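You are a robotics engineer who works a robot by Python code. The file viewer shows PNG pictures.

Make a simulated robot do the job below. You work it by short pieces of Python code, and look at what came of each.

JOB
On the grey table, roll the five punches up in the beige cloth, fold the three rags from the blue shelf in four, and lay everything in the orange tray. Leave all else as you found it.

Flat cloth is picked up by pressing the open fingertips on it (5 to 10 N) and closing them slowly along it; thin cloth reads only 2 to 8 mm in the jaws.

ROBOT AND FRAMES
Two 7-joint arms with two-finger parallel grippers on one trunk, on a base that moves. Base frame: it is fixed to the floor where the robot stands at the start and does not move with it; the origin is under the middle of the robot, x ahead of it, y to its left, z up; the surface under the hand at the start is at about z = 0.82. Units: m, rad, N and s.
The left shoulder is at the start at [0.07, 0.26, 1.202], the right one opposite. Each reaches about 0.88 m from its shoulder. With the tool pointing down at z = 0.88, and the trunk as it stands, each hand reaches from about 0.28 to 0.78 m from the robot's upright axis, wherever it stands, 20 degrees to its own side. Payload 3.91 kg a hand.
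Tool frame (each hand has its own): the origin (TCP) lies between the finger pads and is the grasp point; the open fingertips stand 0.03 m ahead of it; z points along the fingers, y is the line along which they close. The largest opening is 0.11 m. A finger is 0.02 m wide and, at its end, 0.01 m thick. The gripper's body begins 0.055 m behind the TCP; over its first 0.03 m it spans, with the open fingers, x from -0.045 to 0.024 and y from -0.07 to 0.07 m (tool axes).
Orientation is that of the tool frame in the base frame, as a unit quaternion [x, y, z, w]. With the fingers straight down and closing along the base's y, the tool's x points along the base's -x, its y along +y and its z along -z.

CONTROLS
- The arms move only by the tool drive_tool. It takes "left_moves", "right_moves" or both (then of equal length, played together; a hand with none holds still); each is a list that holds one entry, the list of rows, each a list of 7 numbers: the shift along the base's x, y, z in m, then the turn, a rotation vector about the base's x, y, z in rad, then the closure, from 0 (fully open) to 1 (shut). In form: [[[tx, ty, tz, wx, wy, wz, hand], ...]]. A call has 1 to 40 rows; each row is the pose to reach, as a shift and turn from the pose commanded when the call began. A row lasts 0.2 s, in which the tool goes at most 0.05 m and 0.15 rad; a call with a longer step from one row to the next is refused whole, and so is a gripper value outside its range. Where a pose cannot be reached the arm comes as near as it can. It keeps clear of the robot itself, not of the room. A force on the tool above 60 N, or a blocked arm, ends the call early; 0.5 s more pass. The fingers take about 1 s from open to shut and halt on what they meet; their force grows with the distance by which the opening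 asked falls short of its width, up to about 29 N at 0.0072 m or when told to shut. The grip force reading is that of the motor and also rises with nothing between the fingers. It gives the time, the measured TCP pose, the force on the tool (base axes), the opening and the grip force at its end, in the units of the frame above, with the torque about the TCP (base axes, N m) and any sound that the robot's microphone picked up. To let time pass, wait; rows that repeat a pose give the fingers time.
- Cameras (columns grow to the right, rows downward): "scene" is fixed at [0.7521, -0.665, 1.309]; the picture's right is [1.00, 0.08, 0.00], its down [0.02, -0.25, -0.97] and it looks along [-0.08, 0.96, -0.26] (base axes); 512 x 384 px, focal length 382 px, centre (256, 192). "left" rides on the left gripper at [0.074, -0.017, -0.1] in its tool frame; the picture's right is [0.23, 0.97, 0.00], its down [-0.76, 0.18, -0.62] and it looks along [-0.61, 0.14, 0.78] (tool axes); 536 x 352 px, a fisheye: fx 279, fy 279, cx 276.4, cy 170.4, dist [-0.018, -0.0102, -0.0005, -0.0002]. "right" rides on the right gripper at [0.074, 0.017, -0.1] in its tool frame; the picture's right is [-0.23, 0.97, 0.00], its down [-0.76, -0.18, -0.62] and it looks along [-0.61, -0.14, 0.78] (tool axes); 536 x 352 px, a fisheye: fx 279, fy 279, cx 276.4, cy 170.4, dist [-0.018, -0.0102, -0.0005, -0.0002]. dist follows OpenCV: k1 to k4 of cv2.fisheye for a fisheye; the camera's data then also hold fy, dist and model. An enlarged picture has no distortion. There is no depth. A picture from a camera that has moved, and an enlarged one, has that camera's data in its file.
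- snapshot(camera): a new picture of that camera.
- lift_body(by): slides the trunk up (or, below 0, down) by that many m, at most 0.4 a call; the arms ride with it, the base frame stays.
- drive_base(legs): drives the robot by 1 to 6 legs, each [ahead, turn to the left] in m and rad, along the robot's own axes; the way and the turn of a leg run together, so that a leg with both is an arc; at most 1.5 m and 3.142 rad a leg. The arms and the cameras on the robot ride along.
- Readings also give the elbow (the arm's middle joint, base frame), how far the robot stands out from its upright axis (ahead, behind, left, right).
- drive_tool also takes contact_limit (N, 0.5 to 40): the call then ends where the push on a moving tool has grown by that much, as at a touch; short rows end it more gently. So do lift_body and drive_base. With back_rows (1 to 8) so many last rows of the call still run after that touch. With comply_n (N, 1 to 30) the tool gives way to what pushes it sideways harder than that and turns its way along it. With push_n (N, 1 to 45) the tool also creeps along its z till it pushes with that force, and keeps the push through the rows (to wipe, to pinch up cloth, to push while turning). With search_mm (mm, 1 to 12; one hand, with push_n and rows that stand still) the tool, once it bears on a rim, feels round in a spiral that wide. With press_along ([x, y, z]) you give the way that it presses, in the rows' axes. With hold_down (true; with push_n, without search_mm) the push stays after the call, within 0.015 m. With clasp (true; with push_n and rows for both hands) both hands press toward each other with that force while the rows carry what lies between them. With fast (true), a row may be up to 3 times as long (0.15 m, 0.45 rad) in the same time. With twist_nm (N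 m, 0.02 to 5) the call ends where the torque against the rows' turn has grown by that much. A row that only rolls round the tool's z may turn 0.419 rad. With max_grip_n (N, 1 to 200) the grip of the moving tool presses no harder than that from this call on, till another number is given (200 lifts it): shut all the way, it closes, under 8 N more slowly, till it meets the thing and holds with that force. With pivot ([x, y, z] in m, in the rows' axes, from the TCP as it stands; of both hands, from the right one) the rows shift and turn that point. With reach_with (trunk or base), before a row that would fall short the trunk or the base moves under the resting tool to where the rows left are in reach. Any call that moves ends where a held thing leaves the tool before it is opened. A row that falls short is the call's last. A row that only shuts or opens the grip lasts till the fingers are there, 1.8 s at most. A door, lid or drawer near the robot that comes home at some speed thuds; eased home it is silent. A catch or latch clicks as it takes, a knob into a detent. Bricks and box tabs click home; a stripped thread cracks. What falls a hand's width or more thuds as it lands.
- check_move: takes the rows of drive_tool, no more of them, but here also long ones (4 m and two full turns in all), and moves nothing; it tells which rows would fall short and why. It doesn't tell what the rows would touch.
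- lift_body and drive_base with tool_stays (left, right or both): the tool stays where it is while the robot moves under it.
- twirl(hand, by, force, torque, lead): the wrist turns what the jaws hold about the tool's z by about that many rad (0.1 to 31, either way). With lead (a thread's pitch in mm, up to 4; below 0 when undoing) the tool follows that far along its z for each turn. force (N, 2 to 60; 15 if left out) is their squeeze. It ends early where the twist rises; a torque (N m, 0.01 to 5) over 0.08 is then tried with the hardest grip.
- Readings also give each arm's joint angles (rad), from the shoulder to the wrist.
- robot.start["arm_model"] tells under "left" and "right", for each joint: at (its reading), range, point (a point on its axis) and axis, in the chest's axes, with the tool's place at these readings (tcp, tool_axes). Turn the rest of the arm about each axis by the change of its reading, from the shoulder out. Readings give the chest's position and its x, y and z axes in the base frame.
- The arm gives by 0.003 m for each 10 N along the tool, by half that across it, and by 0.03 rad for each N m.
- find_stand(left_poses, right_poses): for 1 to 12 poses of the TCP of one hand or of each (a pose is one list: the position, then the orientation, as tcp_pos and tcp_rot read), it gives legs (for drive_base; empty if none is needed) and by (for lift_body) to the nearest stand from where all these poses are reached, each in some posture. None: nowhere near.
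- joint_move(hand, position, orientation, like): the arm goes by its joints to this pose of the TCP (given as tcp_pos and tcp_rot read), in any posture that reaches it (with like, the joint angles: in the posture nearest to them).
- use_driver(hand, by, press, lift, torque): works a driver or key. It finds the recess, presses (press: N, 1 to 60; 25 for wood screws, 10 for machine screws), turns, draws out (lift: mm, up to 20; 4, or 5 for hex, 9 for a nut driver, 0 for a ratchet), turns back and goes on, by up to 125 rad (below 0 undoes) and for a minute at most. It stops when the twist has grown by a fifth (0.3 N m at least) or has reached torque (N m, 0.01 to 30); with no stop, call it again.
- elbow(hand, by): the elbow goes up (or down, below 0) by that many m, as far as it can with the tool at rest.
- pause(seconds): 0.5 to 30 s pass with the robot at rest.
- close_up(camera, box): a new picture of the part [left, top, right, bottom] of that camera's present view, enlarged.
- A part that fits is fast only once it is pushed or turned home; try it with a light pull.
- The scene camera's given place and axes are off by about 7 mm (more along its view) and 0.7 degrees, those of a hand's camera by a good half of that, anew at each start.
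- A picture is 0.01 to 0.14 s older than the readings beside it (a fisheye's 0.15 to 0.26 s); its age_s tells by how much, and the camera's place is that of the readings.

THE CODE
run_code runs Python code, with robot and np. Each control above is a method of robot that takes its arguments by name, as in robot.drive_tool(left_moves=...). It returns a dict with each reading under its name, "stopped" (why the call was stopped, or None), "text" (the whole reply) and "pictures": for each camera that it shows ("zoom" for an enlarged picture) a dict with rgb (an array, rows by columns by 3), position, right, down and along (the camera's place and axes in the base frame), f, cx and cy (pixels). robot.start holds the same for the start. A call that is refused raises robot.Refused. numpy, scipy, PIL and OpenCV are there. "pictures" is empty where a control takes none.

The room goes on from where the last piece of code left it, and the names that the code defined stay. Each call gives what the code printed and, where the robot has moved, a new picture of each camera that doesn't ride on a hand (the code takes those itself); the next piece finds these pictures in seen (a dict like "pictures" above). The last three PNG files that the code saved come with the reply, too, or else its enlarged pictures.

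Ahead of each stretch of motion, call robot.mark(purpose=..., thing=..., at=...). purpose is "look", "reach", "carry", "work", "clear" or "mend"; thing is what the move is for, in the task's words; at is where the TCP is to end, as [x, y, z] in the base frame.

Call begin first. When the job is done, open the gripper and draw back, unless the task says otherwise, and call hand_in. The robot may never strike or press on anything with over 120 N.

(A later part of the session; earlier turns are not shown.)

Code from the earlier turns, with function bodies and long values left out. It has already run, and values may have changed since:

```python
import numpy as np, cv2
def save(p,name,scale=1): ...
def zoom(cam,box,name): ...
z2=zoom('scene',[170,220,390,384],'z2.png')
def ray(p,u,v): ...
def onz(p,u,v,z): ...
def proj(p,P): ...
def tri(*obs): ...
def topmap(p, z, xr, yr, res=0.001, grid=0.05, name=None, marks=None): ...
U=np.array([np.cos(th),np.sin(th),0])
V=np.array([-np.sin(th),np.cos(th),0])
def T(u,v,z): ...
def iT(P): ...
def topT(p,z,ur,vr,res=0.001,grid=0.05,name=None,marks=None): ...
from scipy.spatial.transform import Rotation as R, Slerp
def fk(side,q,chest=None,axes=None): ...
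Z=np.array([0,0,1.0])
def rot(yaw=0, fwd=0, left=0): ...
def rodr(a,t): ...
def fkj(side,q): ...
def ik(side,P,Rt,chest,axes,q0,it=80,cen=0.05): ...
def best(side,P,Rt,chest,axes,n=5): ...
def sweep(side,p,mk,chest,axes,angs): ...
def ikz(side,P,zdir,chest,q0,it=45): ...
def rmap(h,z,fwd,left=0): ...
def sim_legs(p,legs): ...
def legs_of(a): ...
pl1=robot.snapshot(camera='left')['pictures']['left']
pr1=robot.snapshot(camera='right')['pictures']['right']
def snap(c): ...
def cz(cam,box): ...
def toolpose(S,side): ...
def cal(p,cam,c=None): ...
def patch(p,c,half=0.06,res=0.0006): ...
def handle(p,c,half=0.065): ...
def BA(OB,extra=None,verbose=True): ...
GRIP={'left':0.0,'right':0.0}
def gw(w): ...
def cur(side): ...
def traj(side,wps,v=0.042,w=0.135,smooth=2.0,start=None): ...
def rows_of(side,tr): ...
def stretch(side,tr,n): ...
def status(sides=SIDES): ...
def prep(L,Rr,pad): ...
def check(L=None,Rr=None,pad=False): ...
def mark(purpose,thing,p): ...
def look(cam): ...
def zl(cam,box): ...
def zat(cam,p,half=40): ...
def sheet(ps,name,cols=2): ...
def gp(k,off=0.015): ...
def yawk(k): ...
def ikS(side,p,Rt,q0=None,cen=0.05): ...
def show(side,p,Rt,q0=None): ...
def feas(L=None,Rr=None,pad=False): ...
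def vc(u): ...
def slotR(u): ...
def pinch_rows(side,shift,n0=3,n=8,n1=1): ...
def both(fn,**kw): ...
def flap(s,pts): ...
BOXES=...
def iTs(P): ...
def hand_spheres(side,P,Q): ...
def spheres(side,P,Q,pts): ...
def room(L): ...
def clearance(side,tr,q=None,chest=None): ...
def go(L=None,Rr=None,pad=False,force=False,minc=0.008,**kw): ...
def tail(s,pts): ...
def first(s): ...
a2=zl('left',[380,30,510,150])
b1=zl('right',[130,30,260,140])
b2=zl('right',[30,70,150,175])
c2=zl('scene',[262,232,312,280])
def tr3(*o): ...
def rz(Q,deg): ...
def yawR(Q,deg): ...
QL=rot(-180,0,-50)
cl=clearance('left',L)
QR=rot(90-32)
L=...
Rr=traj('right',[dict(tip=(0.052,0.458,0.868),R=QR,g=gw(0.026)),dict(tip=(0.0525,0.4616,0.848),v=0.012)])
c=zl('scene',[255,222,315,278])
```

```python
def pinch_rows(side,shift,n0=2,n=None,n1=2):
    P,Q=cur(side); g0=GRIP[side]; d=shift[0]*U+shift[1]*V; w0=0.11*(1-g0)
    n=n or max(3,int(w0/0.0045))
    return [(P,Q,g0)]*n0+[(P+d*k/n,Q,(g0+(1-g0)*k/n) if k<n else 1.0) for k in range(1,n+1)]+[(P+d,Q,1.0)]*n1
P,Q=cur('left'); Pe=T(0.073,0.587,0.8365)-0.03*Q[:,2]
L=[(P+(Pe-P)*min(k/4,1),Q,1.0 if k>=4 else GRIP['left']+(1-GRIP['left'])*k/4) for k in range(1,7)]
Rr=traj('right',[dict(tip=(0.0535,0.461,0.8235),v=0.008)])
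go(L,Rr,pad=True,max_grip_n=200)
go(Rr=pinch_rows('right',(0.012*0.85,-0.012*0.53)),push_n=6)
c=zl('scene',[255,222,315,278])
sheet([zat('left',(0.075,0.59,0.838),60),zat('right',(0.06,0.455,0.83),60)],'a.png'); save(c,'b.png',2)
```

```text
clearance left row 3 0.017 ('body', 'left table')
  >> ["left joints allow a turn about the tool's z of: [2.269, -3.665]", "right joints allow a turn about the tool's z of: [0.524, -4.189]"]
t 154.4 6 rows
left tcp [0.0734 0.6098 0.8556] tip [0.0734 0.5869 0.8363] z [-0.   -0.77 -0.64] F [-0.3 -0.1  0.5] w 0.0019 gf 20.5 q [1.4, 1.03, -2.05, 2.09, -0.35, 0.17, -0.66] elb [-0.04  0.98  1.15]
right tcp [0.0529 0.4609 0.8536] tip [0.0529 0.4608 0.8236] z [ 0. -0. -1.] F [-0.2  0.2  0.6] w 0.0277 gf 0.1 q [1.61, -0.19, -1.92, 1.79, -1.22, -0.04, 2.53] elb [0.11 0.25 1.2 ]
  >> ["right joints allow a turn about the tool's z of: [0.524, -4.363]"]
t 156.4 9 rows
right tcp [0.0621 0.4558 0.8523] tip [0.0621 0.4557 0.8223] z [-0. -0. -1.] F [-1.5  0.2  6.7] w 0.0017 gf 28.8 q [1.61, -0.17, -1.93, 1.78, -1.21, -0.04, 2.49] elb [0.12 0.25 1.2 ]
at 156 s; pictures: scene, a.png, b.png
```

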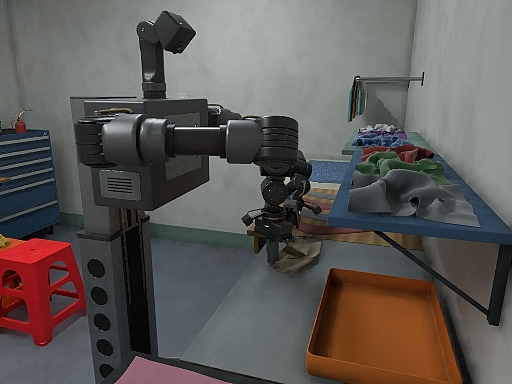

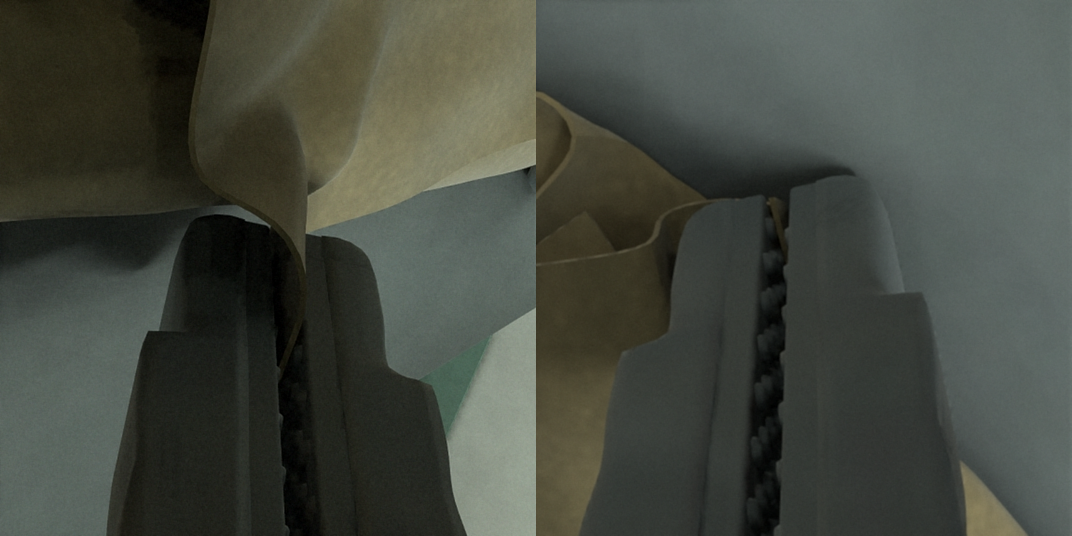

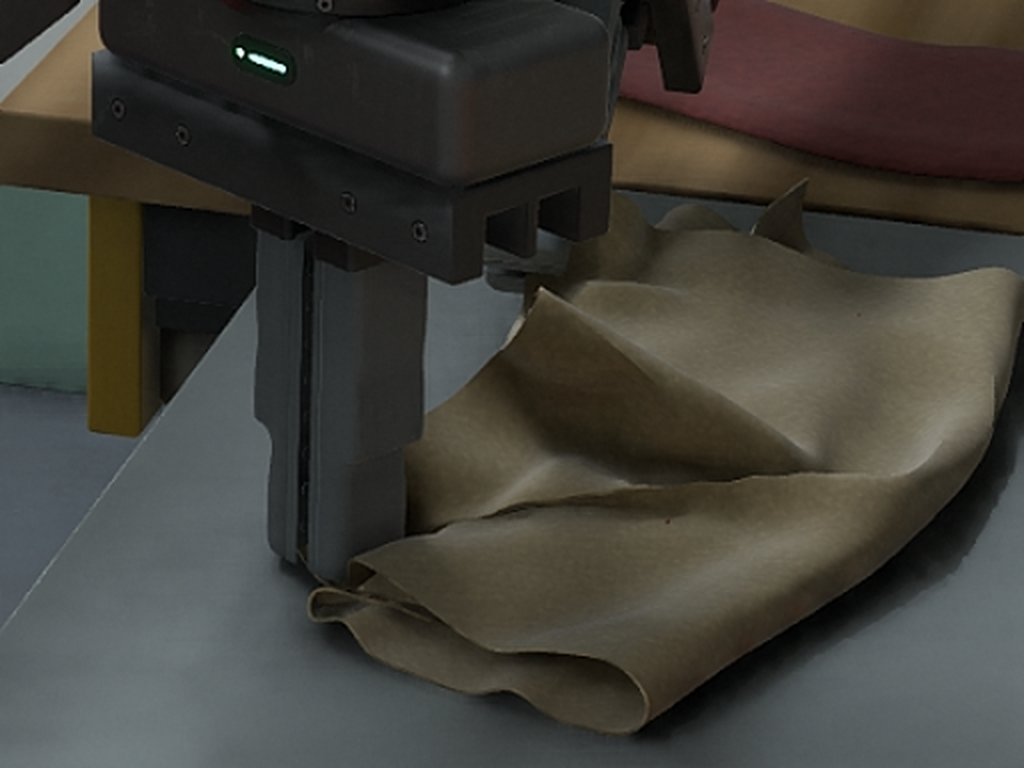

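```python
mark('mend','long end of the beige cloth',(0.15,0.655,0.965))
L=traj('left',[dict(tip=(0.082,0.598,0.875),R=yawR(rz(QL,-25),5),w=0.12),dict(tip=(0.118,0.622,0.92),R=yawR(rz(rot(-180,0,-55),-60),12),w=0.12),dict(tip=(0.165,0.636,0.945),R=yawR(rz(rot(-180,0,-58),-90),18),w=0.12)])
Rr=traj('right',[dict(tip=(0.068,0.448,0.872),R=rot(66),n=4),dict(tip=(0.104,0.432,0.92),R=rot(78,4),n=5.3),dict(tip=(0.150,0.426,0.947),R=rot(86,8),n=4.5)])
go(L,Rr)
a=look('left'); b=look('right'); c=zl('scene',[245,200,345,290])
sheet([a,b,topT(a,0.83,(0.0,0.24),(0.38,0.68),res=0.00056,grid=0.02),topT(b,0.83,(0.0,0.24),(0.38,0.68),res=0.00056,grid=0.02)],'a.png'); save(c,'b.png',2)
```

```text
clearance left row 0 0.019 ('body', 'left table')
  >> ["left joints allow a turn about the tool's z of: [4.189, -1.745]", "right joints allow a turn about the tool's z of: [1.047, -4.887]"]
t 160.1 17 rows
left tcp [0.1577 0.6593 0.9608] tip [0.1656 0.635  0.945 ] z [ 0.26 -0.81 -0.53] F [-0.9 -3.5 -0.4] w 0.0019 gf 20.9 q [1.5, 1.21, -1.85, 2.06, -0.35, 0.25, 1.18] elb [-0.09  1.02  1.18]
right tcp [0.1477 0.4259 0.9749] tip [0.1518 0.426  0.9452] z [ 0.14  0.   -0.99] F [ 0.   3.3 -1.7] w 0.0017 gf 28.6 q [1.93, -0.06, -1.91, 1.79, -1.18, 0.14, 1.92] elb [0.1  0.2  1.32]
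at 161 s; pictures: scene, a.png, b.png
```

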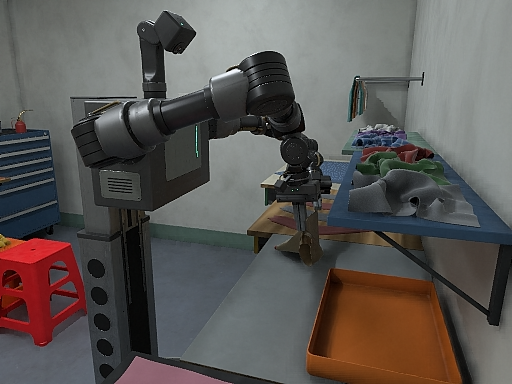

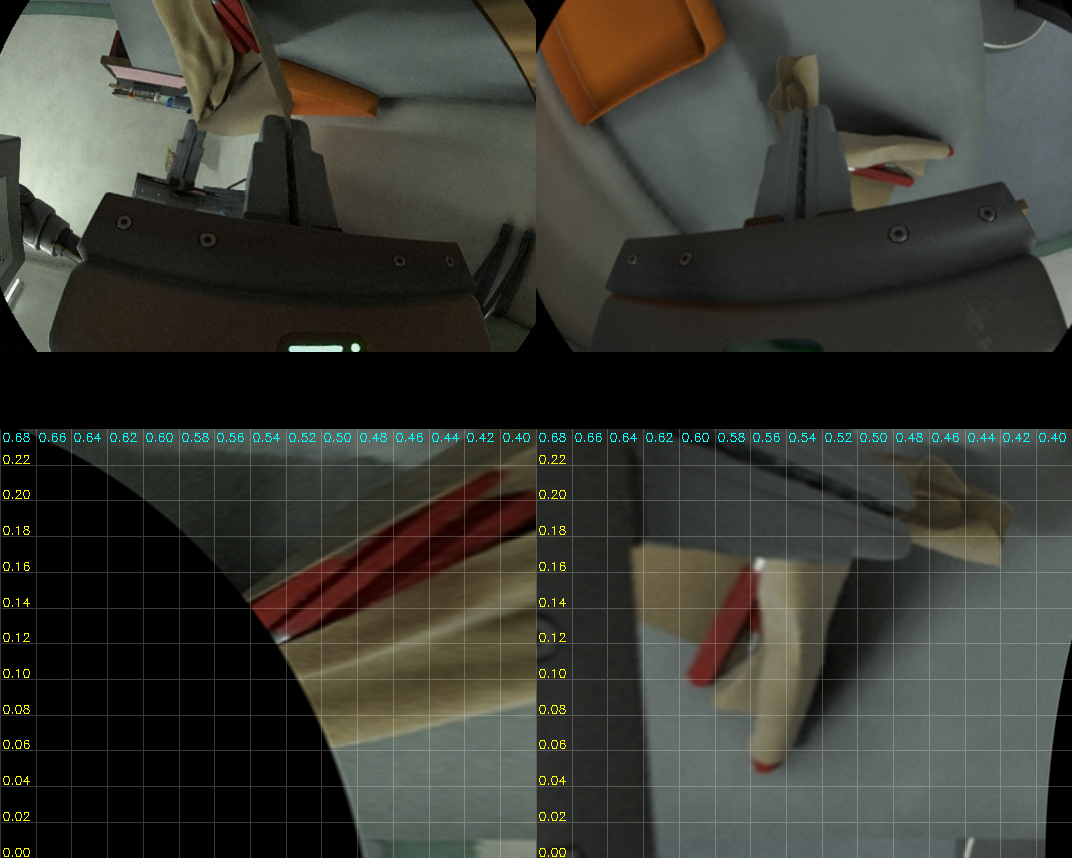

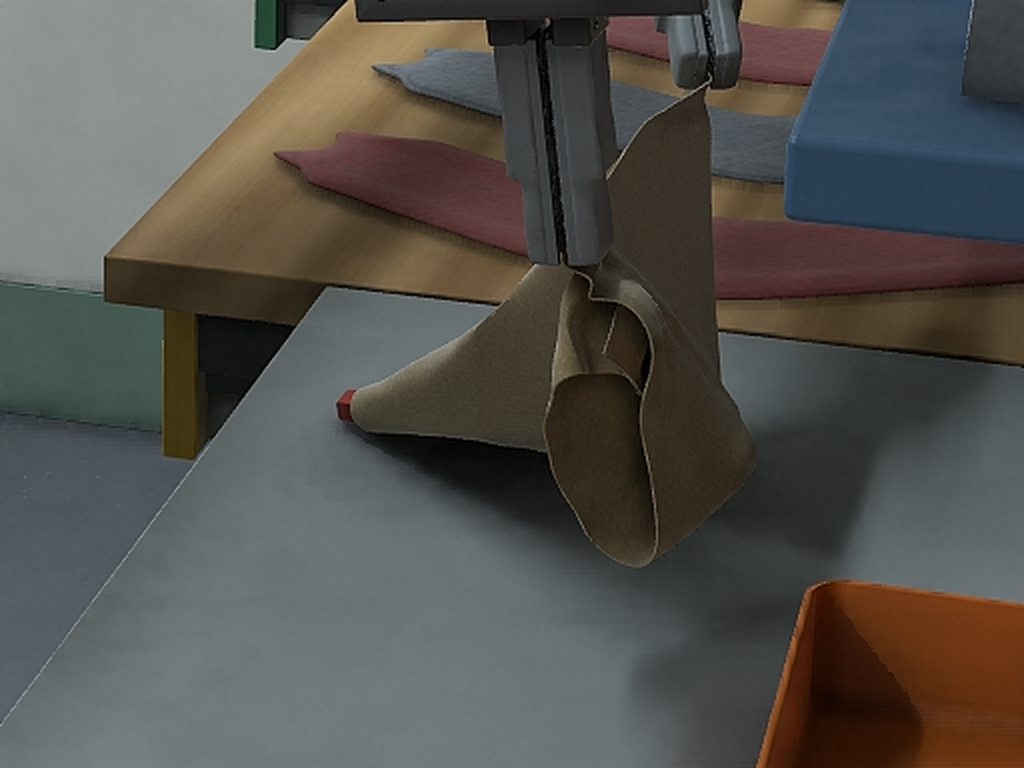

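```python
a1=zl('left',[140,0,310,150]); b1=zl('right',[290,100,440,230]); c2=zl('scene',[268,215,328,272])
sheet([a1,b1],'a.png'); save(c2,'b.png',2); save(a,'c.png',2)
```

```text
at 161 s; pictures: a.png, b.png, c.png
```

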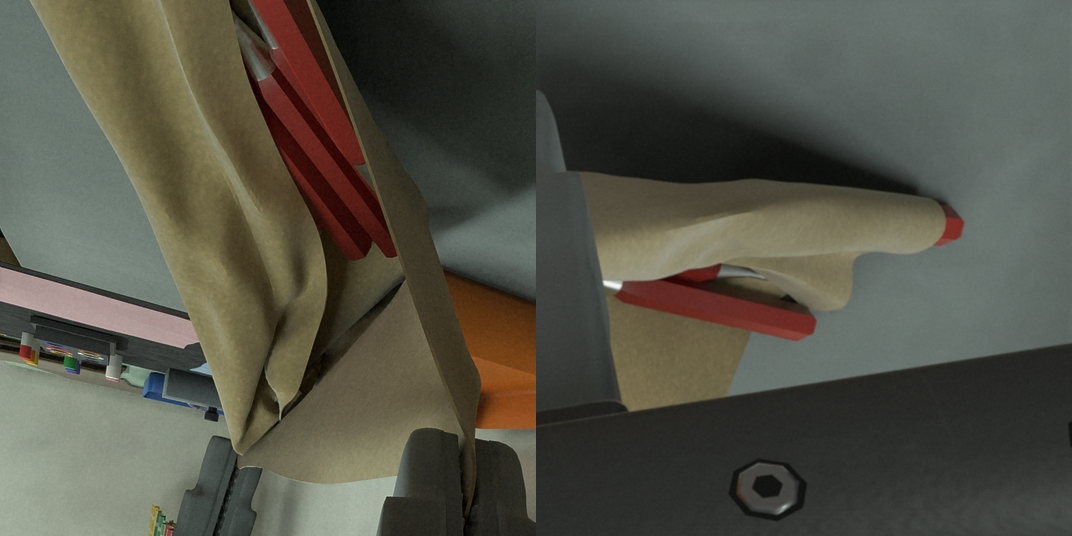

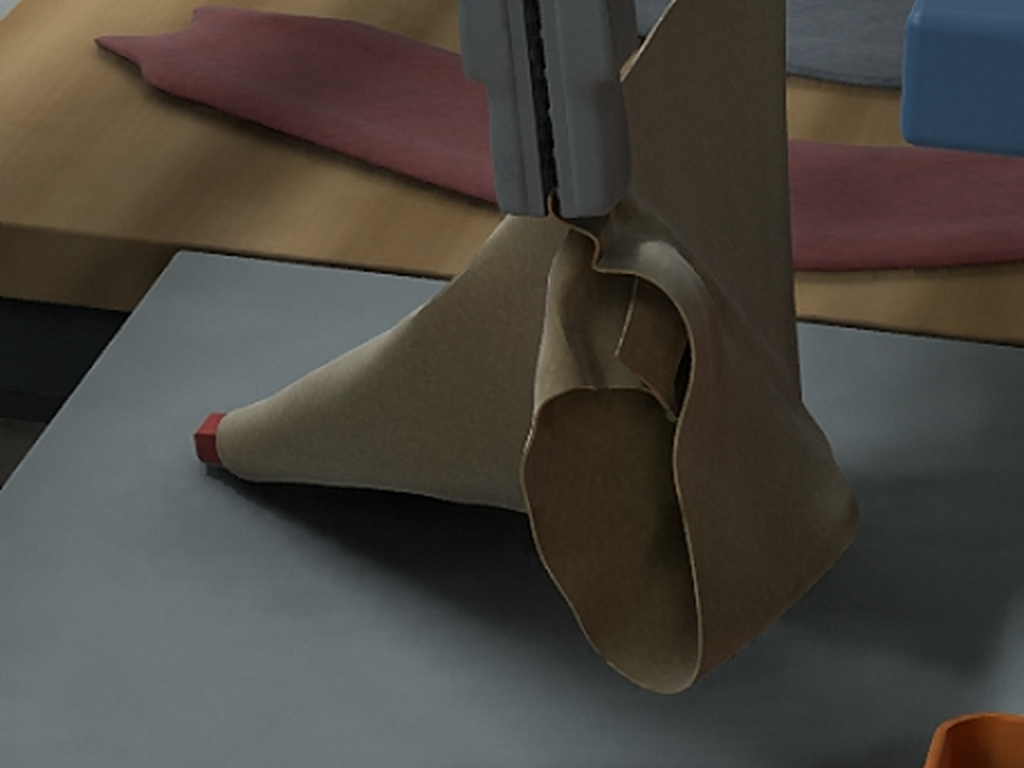

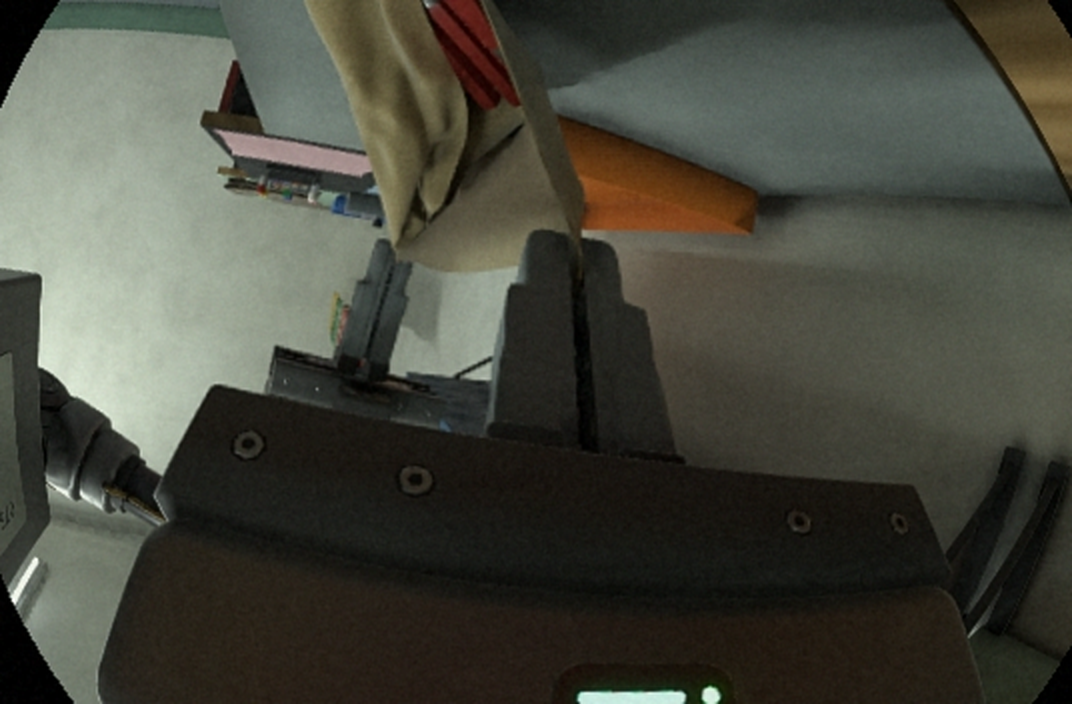

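```python
QL2=cur('left')[1]
mark('mend','pack of punches in the beige cloth',(0.095,0.405,0.858))
L=traj('left',[dict(tip=(0.165,0.605,0.925),v=0.012),dict(tip=(0.178,0.578,0.89),v=0.012)])
Rr=traj('right',[dict(tip=(0.125,0.405,0.895),R=rot(80,3),v=0.012),dict(tip=(0.092,0.402,0.832),R=rot(78,0),v=0.012)])
go(L,Rr)
a=look('left'); b=look('right'); c=zl('scene',[245,215,345,290])
sheet([a,b],'a.png'); save(c,'b.png',2)
```

```text
>> ["left joints allow a turn about the tool's z of: [4.189, -1.92]", "right joints allow a turn about the tool's z of: [0.873, -5.236]"]
t 163.7 13 rows
left tcp [0.1702 0.6021 0.9061] tip [0.178  0.5779 0.8903] z [ 0.26 -0.81 -0.53] F [-0.4  0.3  0.6] w 0.0019 gf 20.3 q [1.37, 1.03, -1.89, 2.0, -0.22, 0.12, 1.14] elb [-0.04  0.98  1.15]
right tcp [0.0932 0.4008 0.8604] tip [0.0932 0.401  0.8304] z [-0.  0. -1.] F [-0.1  0.2  0.5] w 0.0017 gf 29.1 q [1.68, -0.03, -2.01, 1.86, -1.11, -0.01, 2.07] elb [0.13 0.19 1.23]
at 164 s; pictures: scene, a.png, b.png
```

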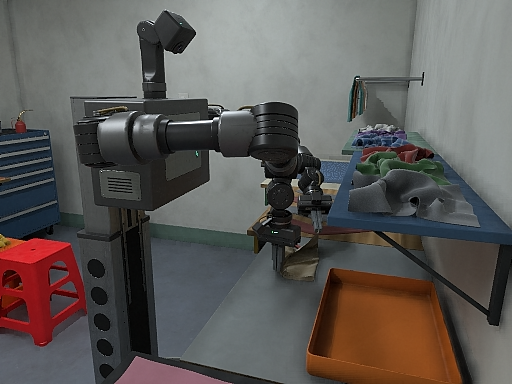

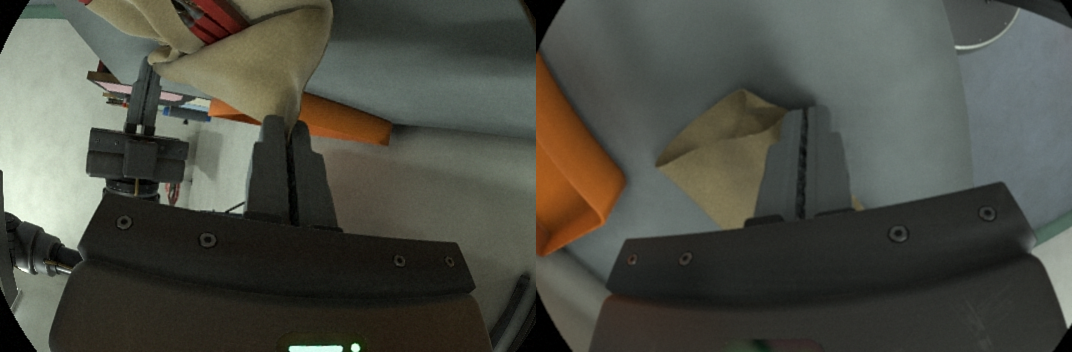

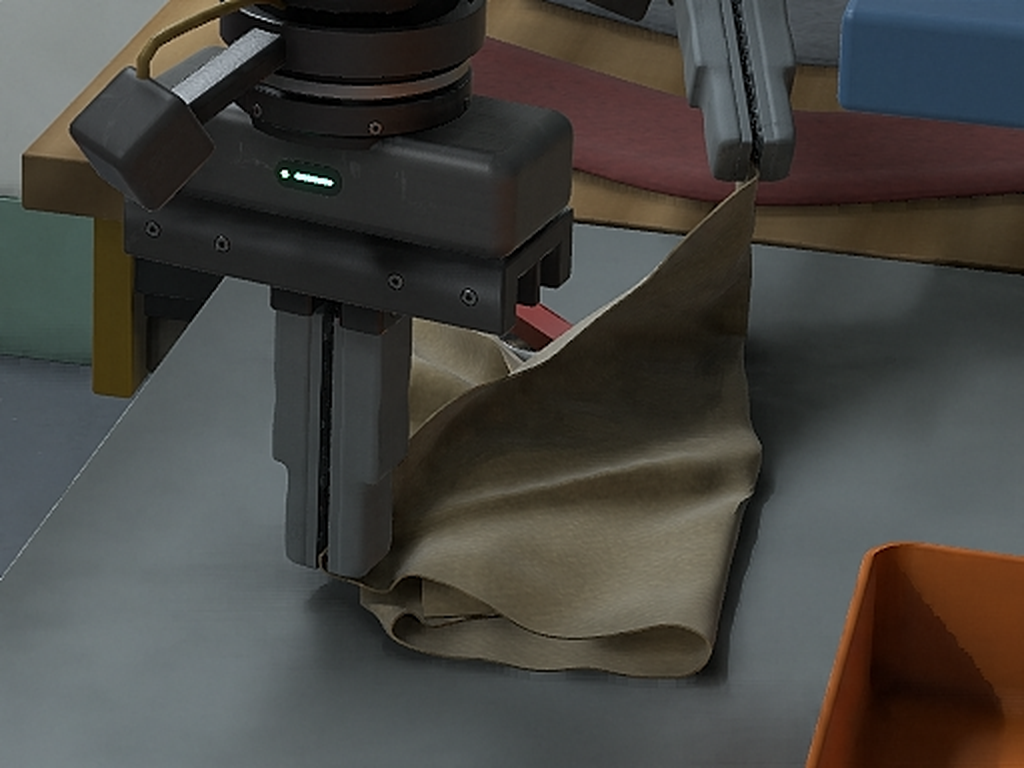

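```python
mark('mend','long end of the beige cloth',(0.27,0.66,0.875))
Rr=traj('right',[dict(tip=(0.092,0.401,0.831),g=gw(0.02),n=3),dict(tip=(0.088,0.395,0.87),v=0.015),dict(tip=(0.07,0.41,0.965),R=rot(110,0,12),v=0.025)])
L=traj('left',[dict(n=6),dict(tip=(0.225,0.61,0.885),R=yawR(rz(rot(-180,0,-58),-110),24),v=0.015),dict(tip=(0.275,0.635,0.86),R=yawR(rz(rot(-180,0,-58),-125),30),v=0.015)])
go(L,Rr,pad=True)
a=look('left'); b=look('right'); c=zl('scene',[245,215,345,290])
sheet([a,b,topT(b,0.83,(0.0,0.30),(0.36,0.68),res=0.0006,grid=0.02)],'a.png'); save(c,'b.png',2)
```

```text
>> ["left joints allow a turn about the tool's z of: [5.061, -1.222]", "right joints allow a turn about the tool's z of: [1.222, -4.712]"]
t 168.0 16 rows
left tcp [0.2626 0.6573 0.8757] tip [0.2753 0.6353 0.8597] z [ 0.42 -0.73 -0.53] F [-1.  -0.7  0.1] w 0.0019 gf 20.3 q [1.29, 0.98, -1.8, 1.7, -0.18, 0.18, 1.81] elb [-0.03  0.97  1.13]
right tcp [0.07   0.404  0.9942] tip [0.0701 0.4101 0.9648] z [ 0.    0.2  -0.98] F [ 0.2 -0.1  0.4] w 0.0185 gf 0.0 q [1.93, 0.14, -1.82, 2.13, -1.03, 0.12, 1.66] elb [0.1  0.13 1.33]
at 168 s; pictures: scene, a.png, b.png
```

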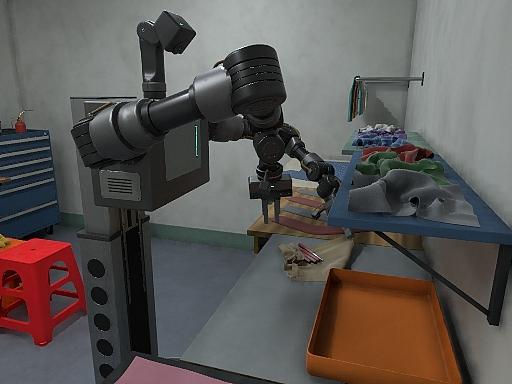

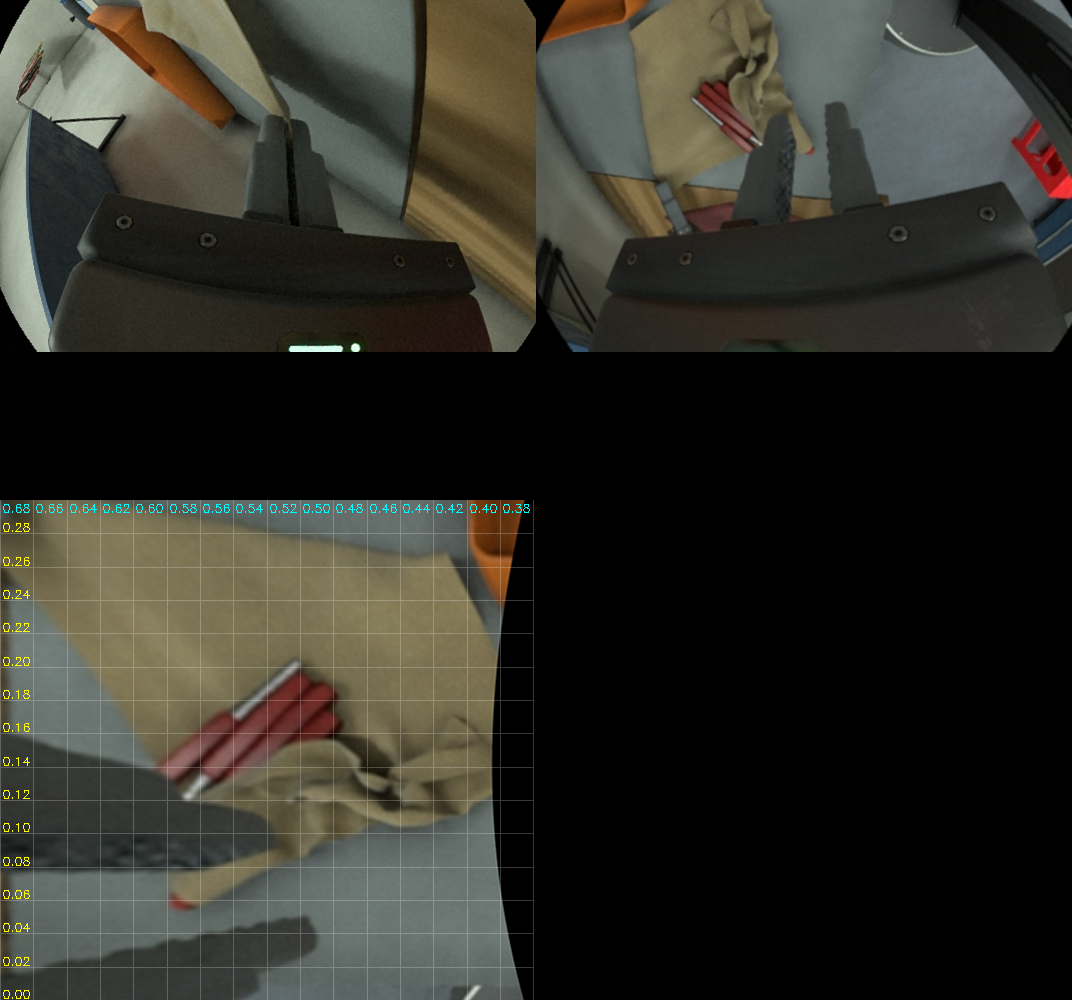

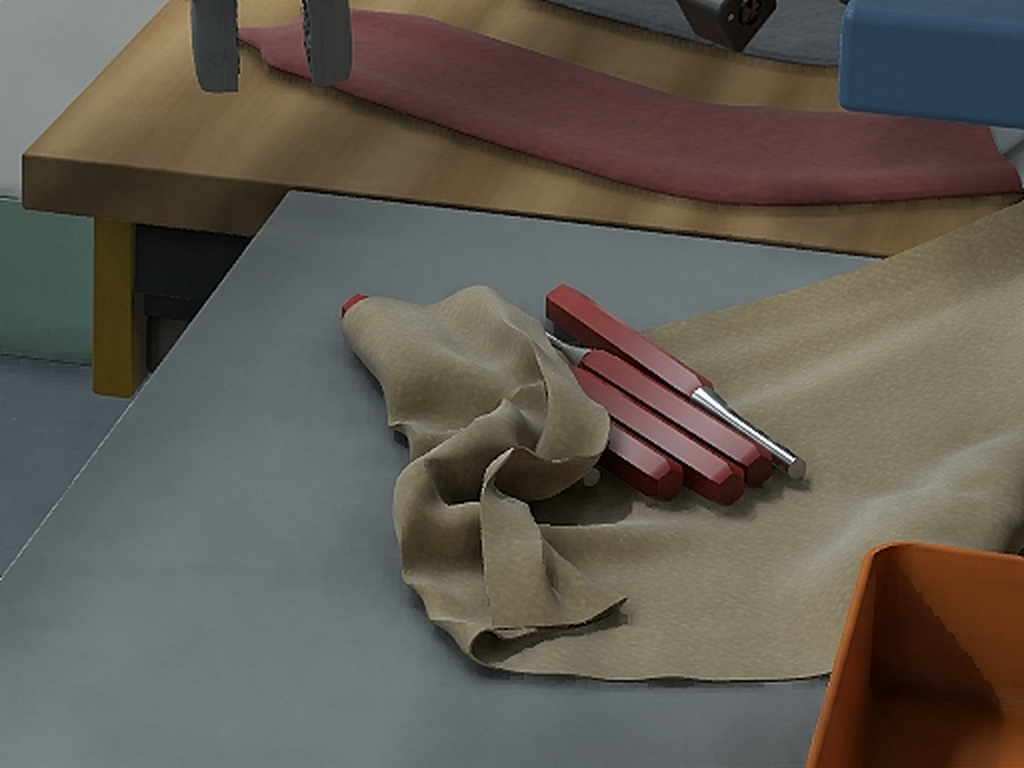

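```python
mark('mend','spread the beige cloth again',(0.315,0.665,0.86))
QL3=yawR(rz(rot(-180,0,-52),-145),34)
L=traj('left',[dict(tip=(0.335,0.645,0.845),R=QL3,v=0.012),dict(tip=(0.338,0.647,0.847),g=gw(0.016),n=2),dict(tip=(0.345,0.675,0.875),v=0.015),
   dict(tip=(0.22,0.665,0.925),R=yawR(rz(rot(-180,0,-45),-110),25),v=0.025),dict(tip=(0.10,0.64,0.955),R=rot(-105,0,-15),v=0.025)])
print(feas(L)); cl=clearance('left',L); print([(round(x[0],3),x[1][:3],x[2][:7]) for x in cl[::2]])
go(L)
a=look('left'); b=look('right'); c=zl('scene',[255,220,355,295])
sheet([a,b,topT(a,0.83,(0.0,0.36),(0.36,0.68),res=0.0006,grid=0.02),topT(b,0.83,(0.0,0.36),(0.36,0.68),res=0.0006,grid=0.02)],'a.png'); save(c,'b.png',2)
```

```text
(True, 'every row is in reach')
[(0.035, 'bod', 'left ta'), (0.03, 'bod', 'left ta'), (0.025, 'bod', 'left ta'), (0.024, 'bod', 'left ta'), (0.017, 'j5', 'green s'), (-0.002, 'j5', 'green s'), (-0.002, 'j5', 'green s'), (0.014, 'j6', 'green s'), (0.02, 'j6', 'green s'), (0.023, 'j6', 'green s'), (0.033, 'j6', 'green s'), (0.049, 'j6', 'green s'), (0.061, 'bod', 'green s')]
  clearance left row 11 -0.006 ('j5', 'green shelf')
Traceback (most recent call last):
  File "code69", line 7, in <module>
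    go(L)
    ~~^^^
  File "code34", line 43, in go
    if c[k][0]<minc: raise RuntimeError('not moved: too near')
                     ^^^^^^^^^^^^^^^^^^^^^^^^^^^^^^^^^^^^^^^^^
RuntimeError: not moved: too near
at 168 s; pictures: scene
```

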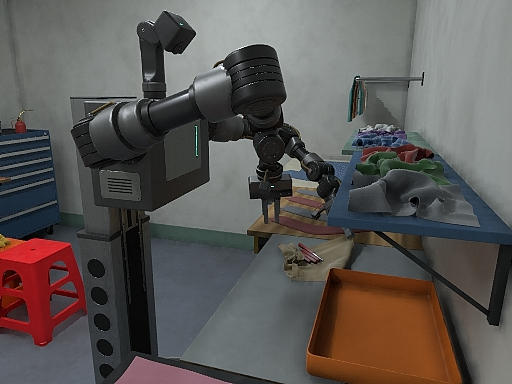

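```python
L=traj('left',[dict(tip=(0.335,0.645,0.845),R=QL3,v=0.012),dict(tip=(0.336,0.646,0.846),g=gw(0.016),n=2),dict(tip=(0.315,0.672,0.860),v=0.015),
   dict(tip=(0.20,0.68,0.895),R=yawR(rz(rot(-180,0,-48),-115),27),v=0.025),dict(tip=(0.10,0.64,0.955),R=rot(-105,0,-15),v=0.025)])
print(feas(L)); cl=clearance('left',L); print([(round(x[0],3),x[1][:3],x[2][:7]) for x in cl[::2]])
go(L)
a=look('left'); b=look('right'); c=zl('scene',[255,220,355,295])
sheet([a,b,topT(a,0.83,(0.0,0.36),(0.36,0.68),res=0.0006,grid=0.02),topT(b,0.83,(0.0,0.36),(0.36,0.68),res=0.0006,grid=0.02)],'a.png'); save(c,'b.png',2)
```

```text
(True, 'every row is in reach')
[(0.035, 'bod', 'left ta'), (0.03, 'bod', 'left ta'), (0.025, 'bod', 'left ta'), (0.023, 'bod', 'left ta'), (0.025, 'j5', 'green s'), (0.025, 'j5', 'green s'), (0.04, 'j5', 'green s'), (0.061, 'j6', 'green s'), (0.054, 'j6', 'green s'), (0.044, 'j6', 'green s'), (0.046, 'j6', 'green s'), (0.055, 'j6', 'green s'), (0.062, 'bod', 'green s')]
  clearance left row 6 0.023 ('body', 'left table')
  >> ["left joints allow a turn about the tool's z of: [4.189, -1.745]"]
t 173.7 26 rows
left tcp [0.1001 0.6481 0.9844] tip [0.1    0.6402 0.9554] z [-0.   -0.26 -0.97] F [-0.5  0.2  0.3] w 0.0155 gf 0.1 q [1.92, 0.83, -1.91, 2.26, -1.1, 0.17, 1.17] elb [0.01 0.93 1.29]
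at 174 s; pictures: scene, a.png, b.png
```

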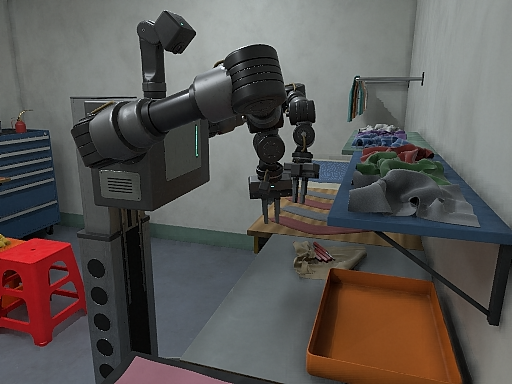

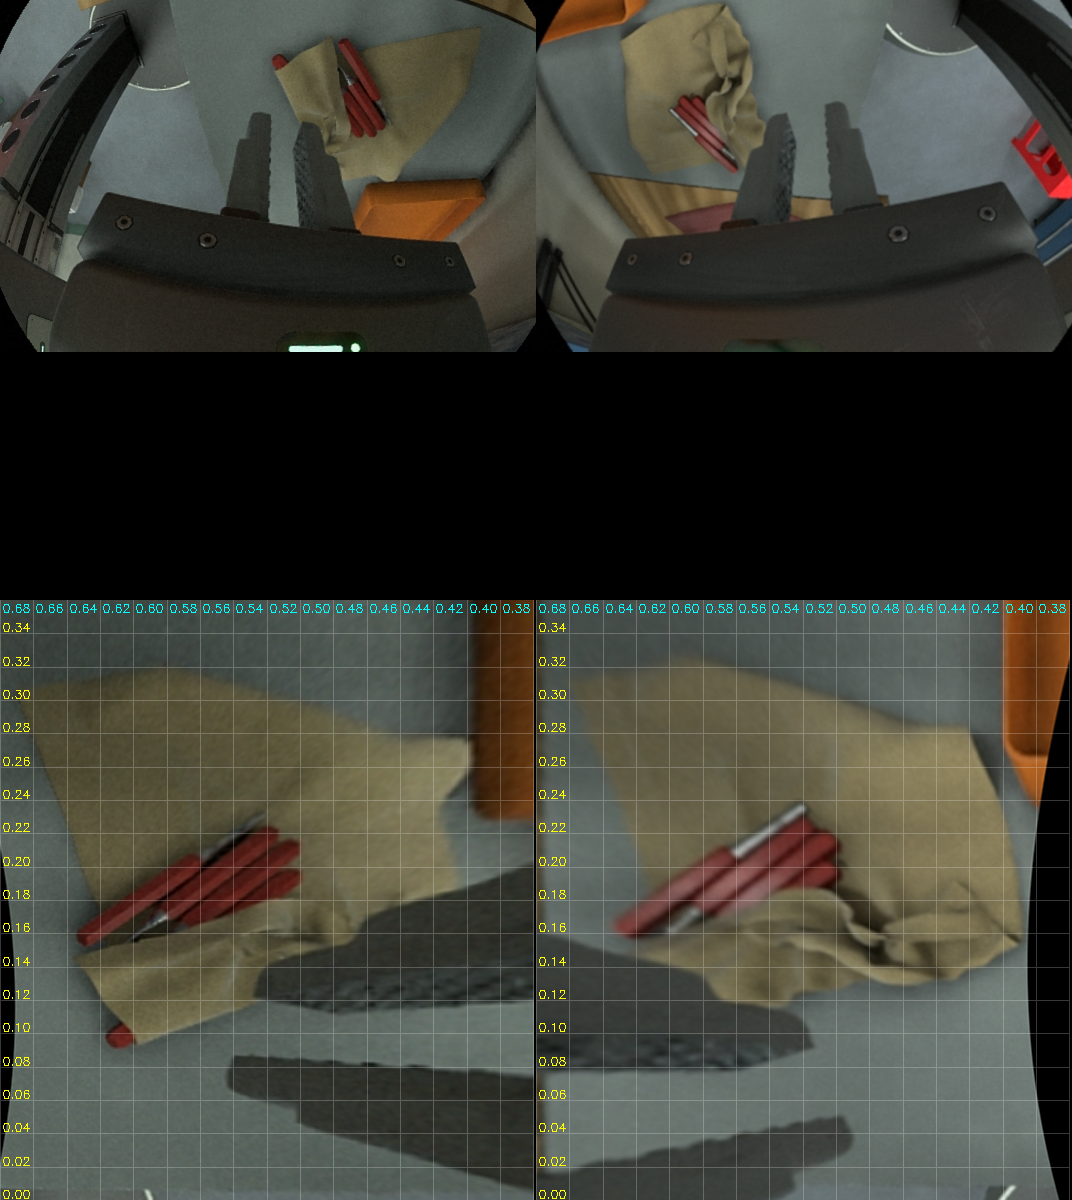

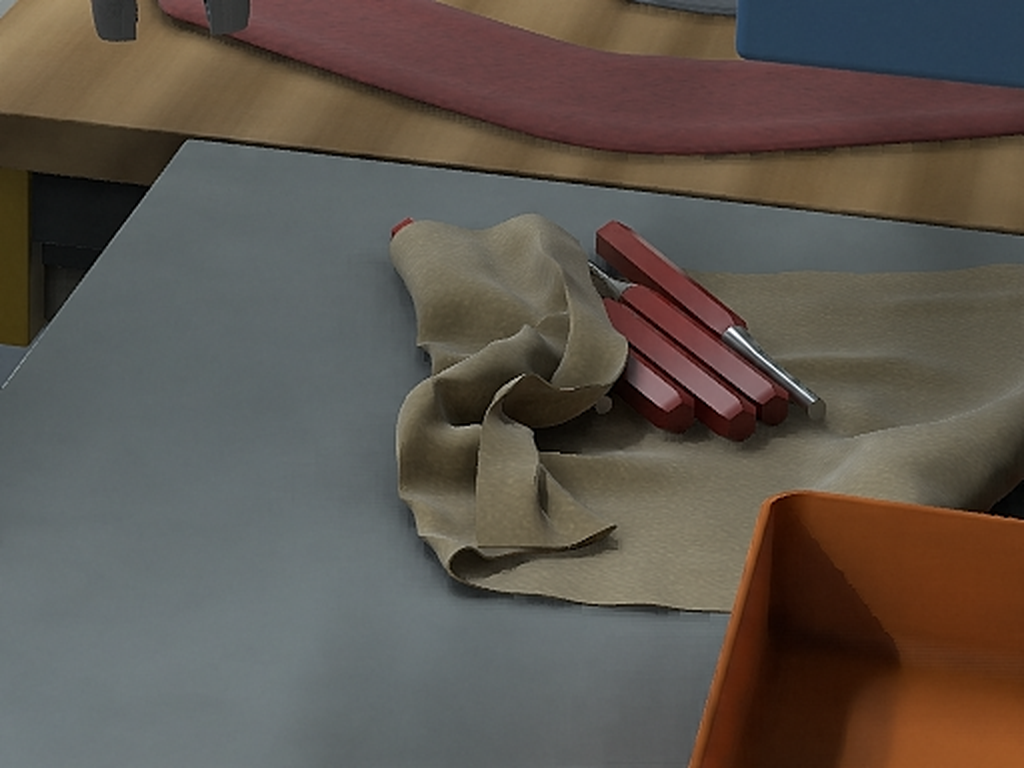

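```python
a1=zl('left',[265,25,395,155]); b1=zl('right',[125,0,255,130]); b2=zl('right',[125,70,245,190]); c2=zl('scene',[288,236,338,282])
save(a1,'a.png',2); sheet([b1,b2],'b.png'); save(c2,'c.png',2)
```

```text
at 174 s; pictures: a.png, b.png, c.png
```

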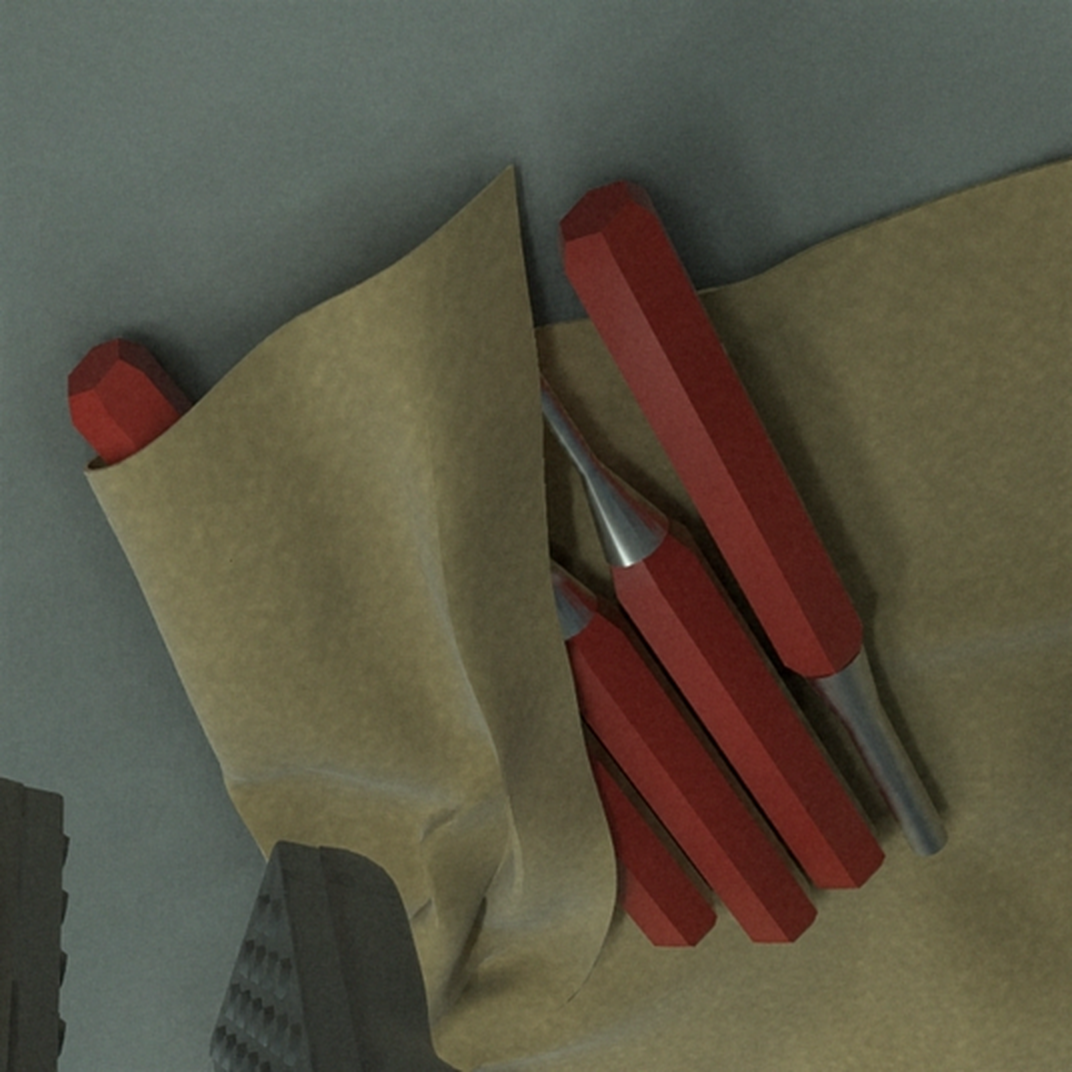

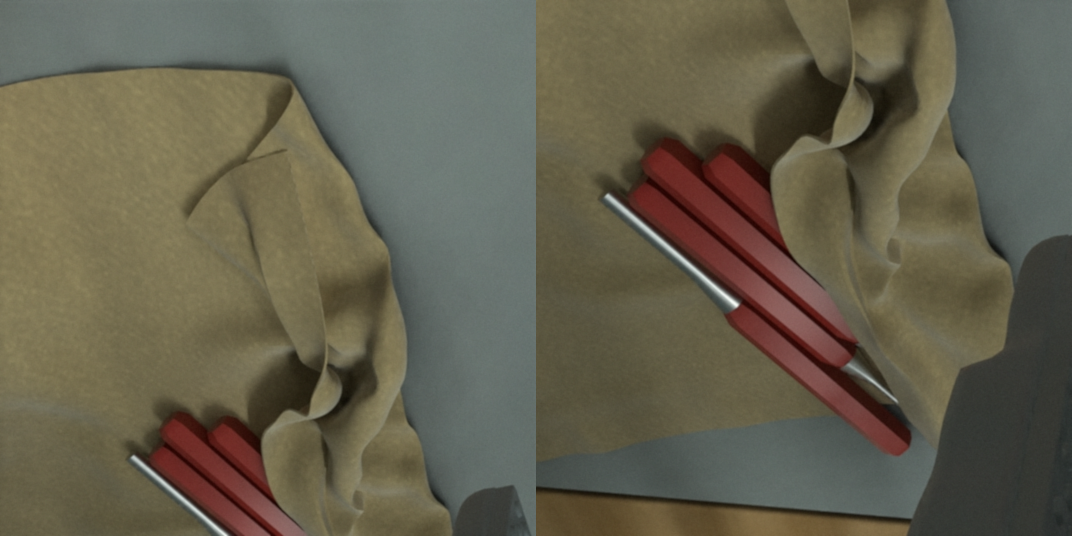

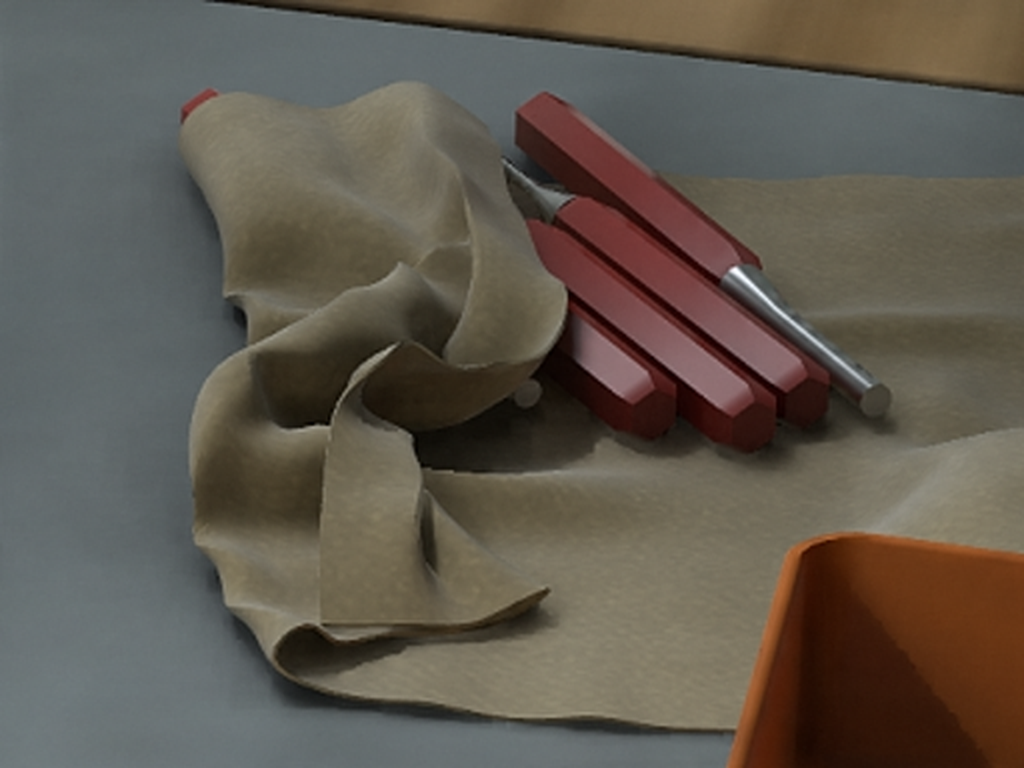

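```python
mark('mend','spread the beige cloth again',(0.265,0.625,0.852))
L=traj('left',[dict(tip=(0.21,0.63,0.89),R=rot(-165,24),g=gw(0.02)),dict(tip=(0.275,0.625,0.855),R=rot(-180,33),v=0.025),dict(tip=(0.282,0.625,0.829),v=0.012)])
Rr=traj('right',[dict(tip=(0.19,0.45,0.895),R=rot(165,22),g=gw(0.02)),dict(tip=(0.245,0.462,0.855),R=rot(180,33),v=0.025),dict(tip=(0.252,0.462,0.829),v=0.012)])
go(L,Rr)
L=traj('left',[dict(n=2),dict(tip=(0.328,0.622,0.829),R=rot(-180,39),n=7)],smooth=1)
Rr=traj('right',[dict(n=2),dict(tip=(0.325,0.462,0.829),R=rot(180,39),n=7)],smooth=1)
go(L,Rr,push_n=5,press_along=[0,0,-1])
a=look('left'); b=look('right'); c=zl('scene',[265,220,365,295])
sheet([a,b],'a.png'); save(c,'b.png',2)
```

```text
>> ["left joints allow a turn about the tool's z of: [2.793, -3.491]", "right joints allow a turn about the tool's z of: [2.967, -3.316]"]
t 177.3 16 rows
left tcp [0.2653 0.6245 0.8534] tip [0.2817 0.6246 0.8283] z [ 0.55  0.   -0.84] F [-0.5  0.3  0.3] w 0.0185 gf 0.1 q [1.62, 0.49, -2.12, 1.85, -0.88, -0.65, -0.32] elb [0.09 0.83 1.21]
right tcp [0.2356 0.4615 0.8541] tip [0.2519 0.4615 0.8289] z [ 0.54 -0.   -0.84] F [-0.5  0.3  0.8] w 0.0185 gf 0.2 q [1.6, -0.22, -2.06, 1.47, -1.15, -0.49, 0.15] elb [0.11 0.26 1.2 ]
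  clearance left row 9 0.013 ('forearm', 'green shelf')
  clearance right row 9 0.011 ('body', 'tray left')
  >> ["left joints allow a turn about the tool's z of: [2.793, -6.283]", "right joints allow a turn about the tool's z of: [6.109, -3.142]"]
t 179.8 10 rows
left tcp [0.3087 0.6221 0.8502] tip [0.3275 0.622  0.8269] z [ 0.63 -0.   -0.78] F [-1.8 -0.1  3.7] w 0.0185 gf 0.1 q [1.58, 0.48, -2.11, 1.72, -0.75, -0.69, -0.46] elb [0.1  0.82 1.19]
right tcp [0.3053 0.4621 0.8515] tip [0.3242 0.4621 0.8282] z [ 0.63  0.   -0.78] F [-1.7  0.5  5. ] w 0.0185 gf 0.1 q [1.57, -0.22, -2.13, 1.24, -0.99, -0.51, -0.07] elb [0.11 0.26 1.19]
at 180 s; pictures: scene, a.png, b.png
```

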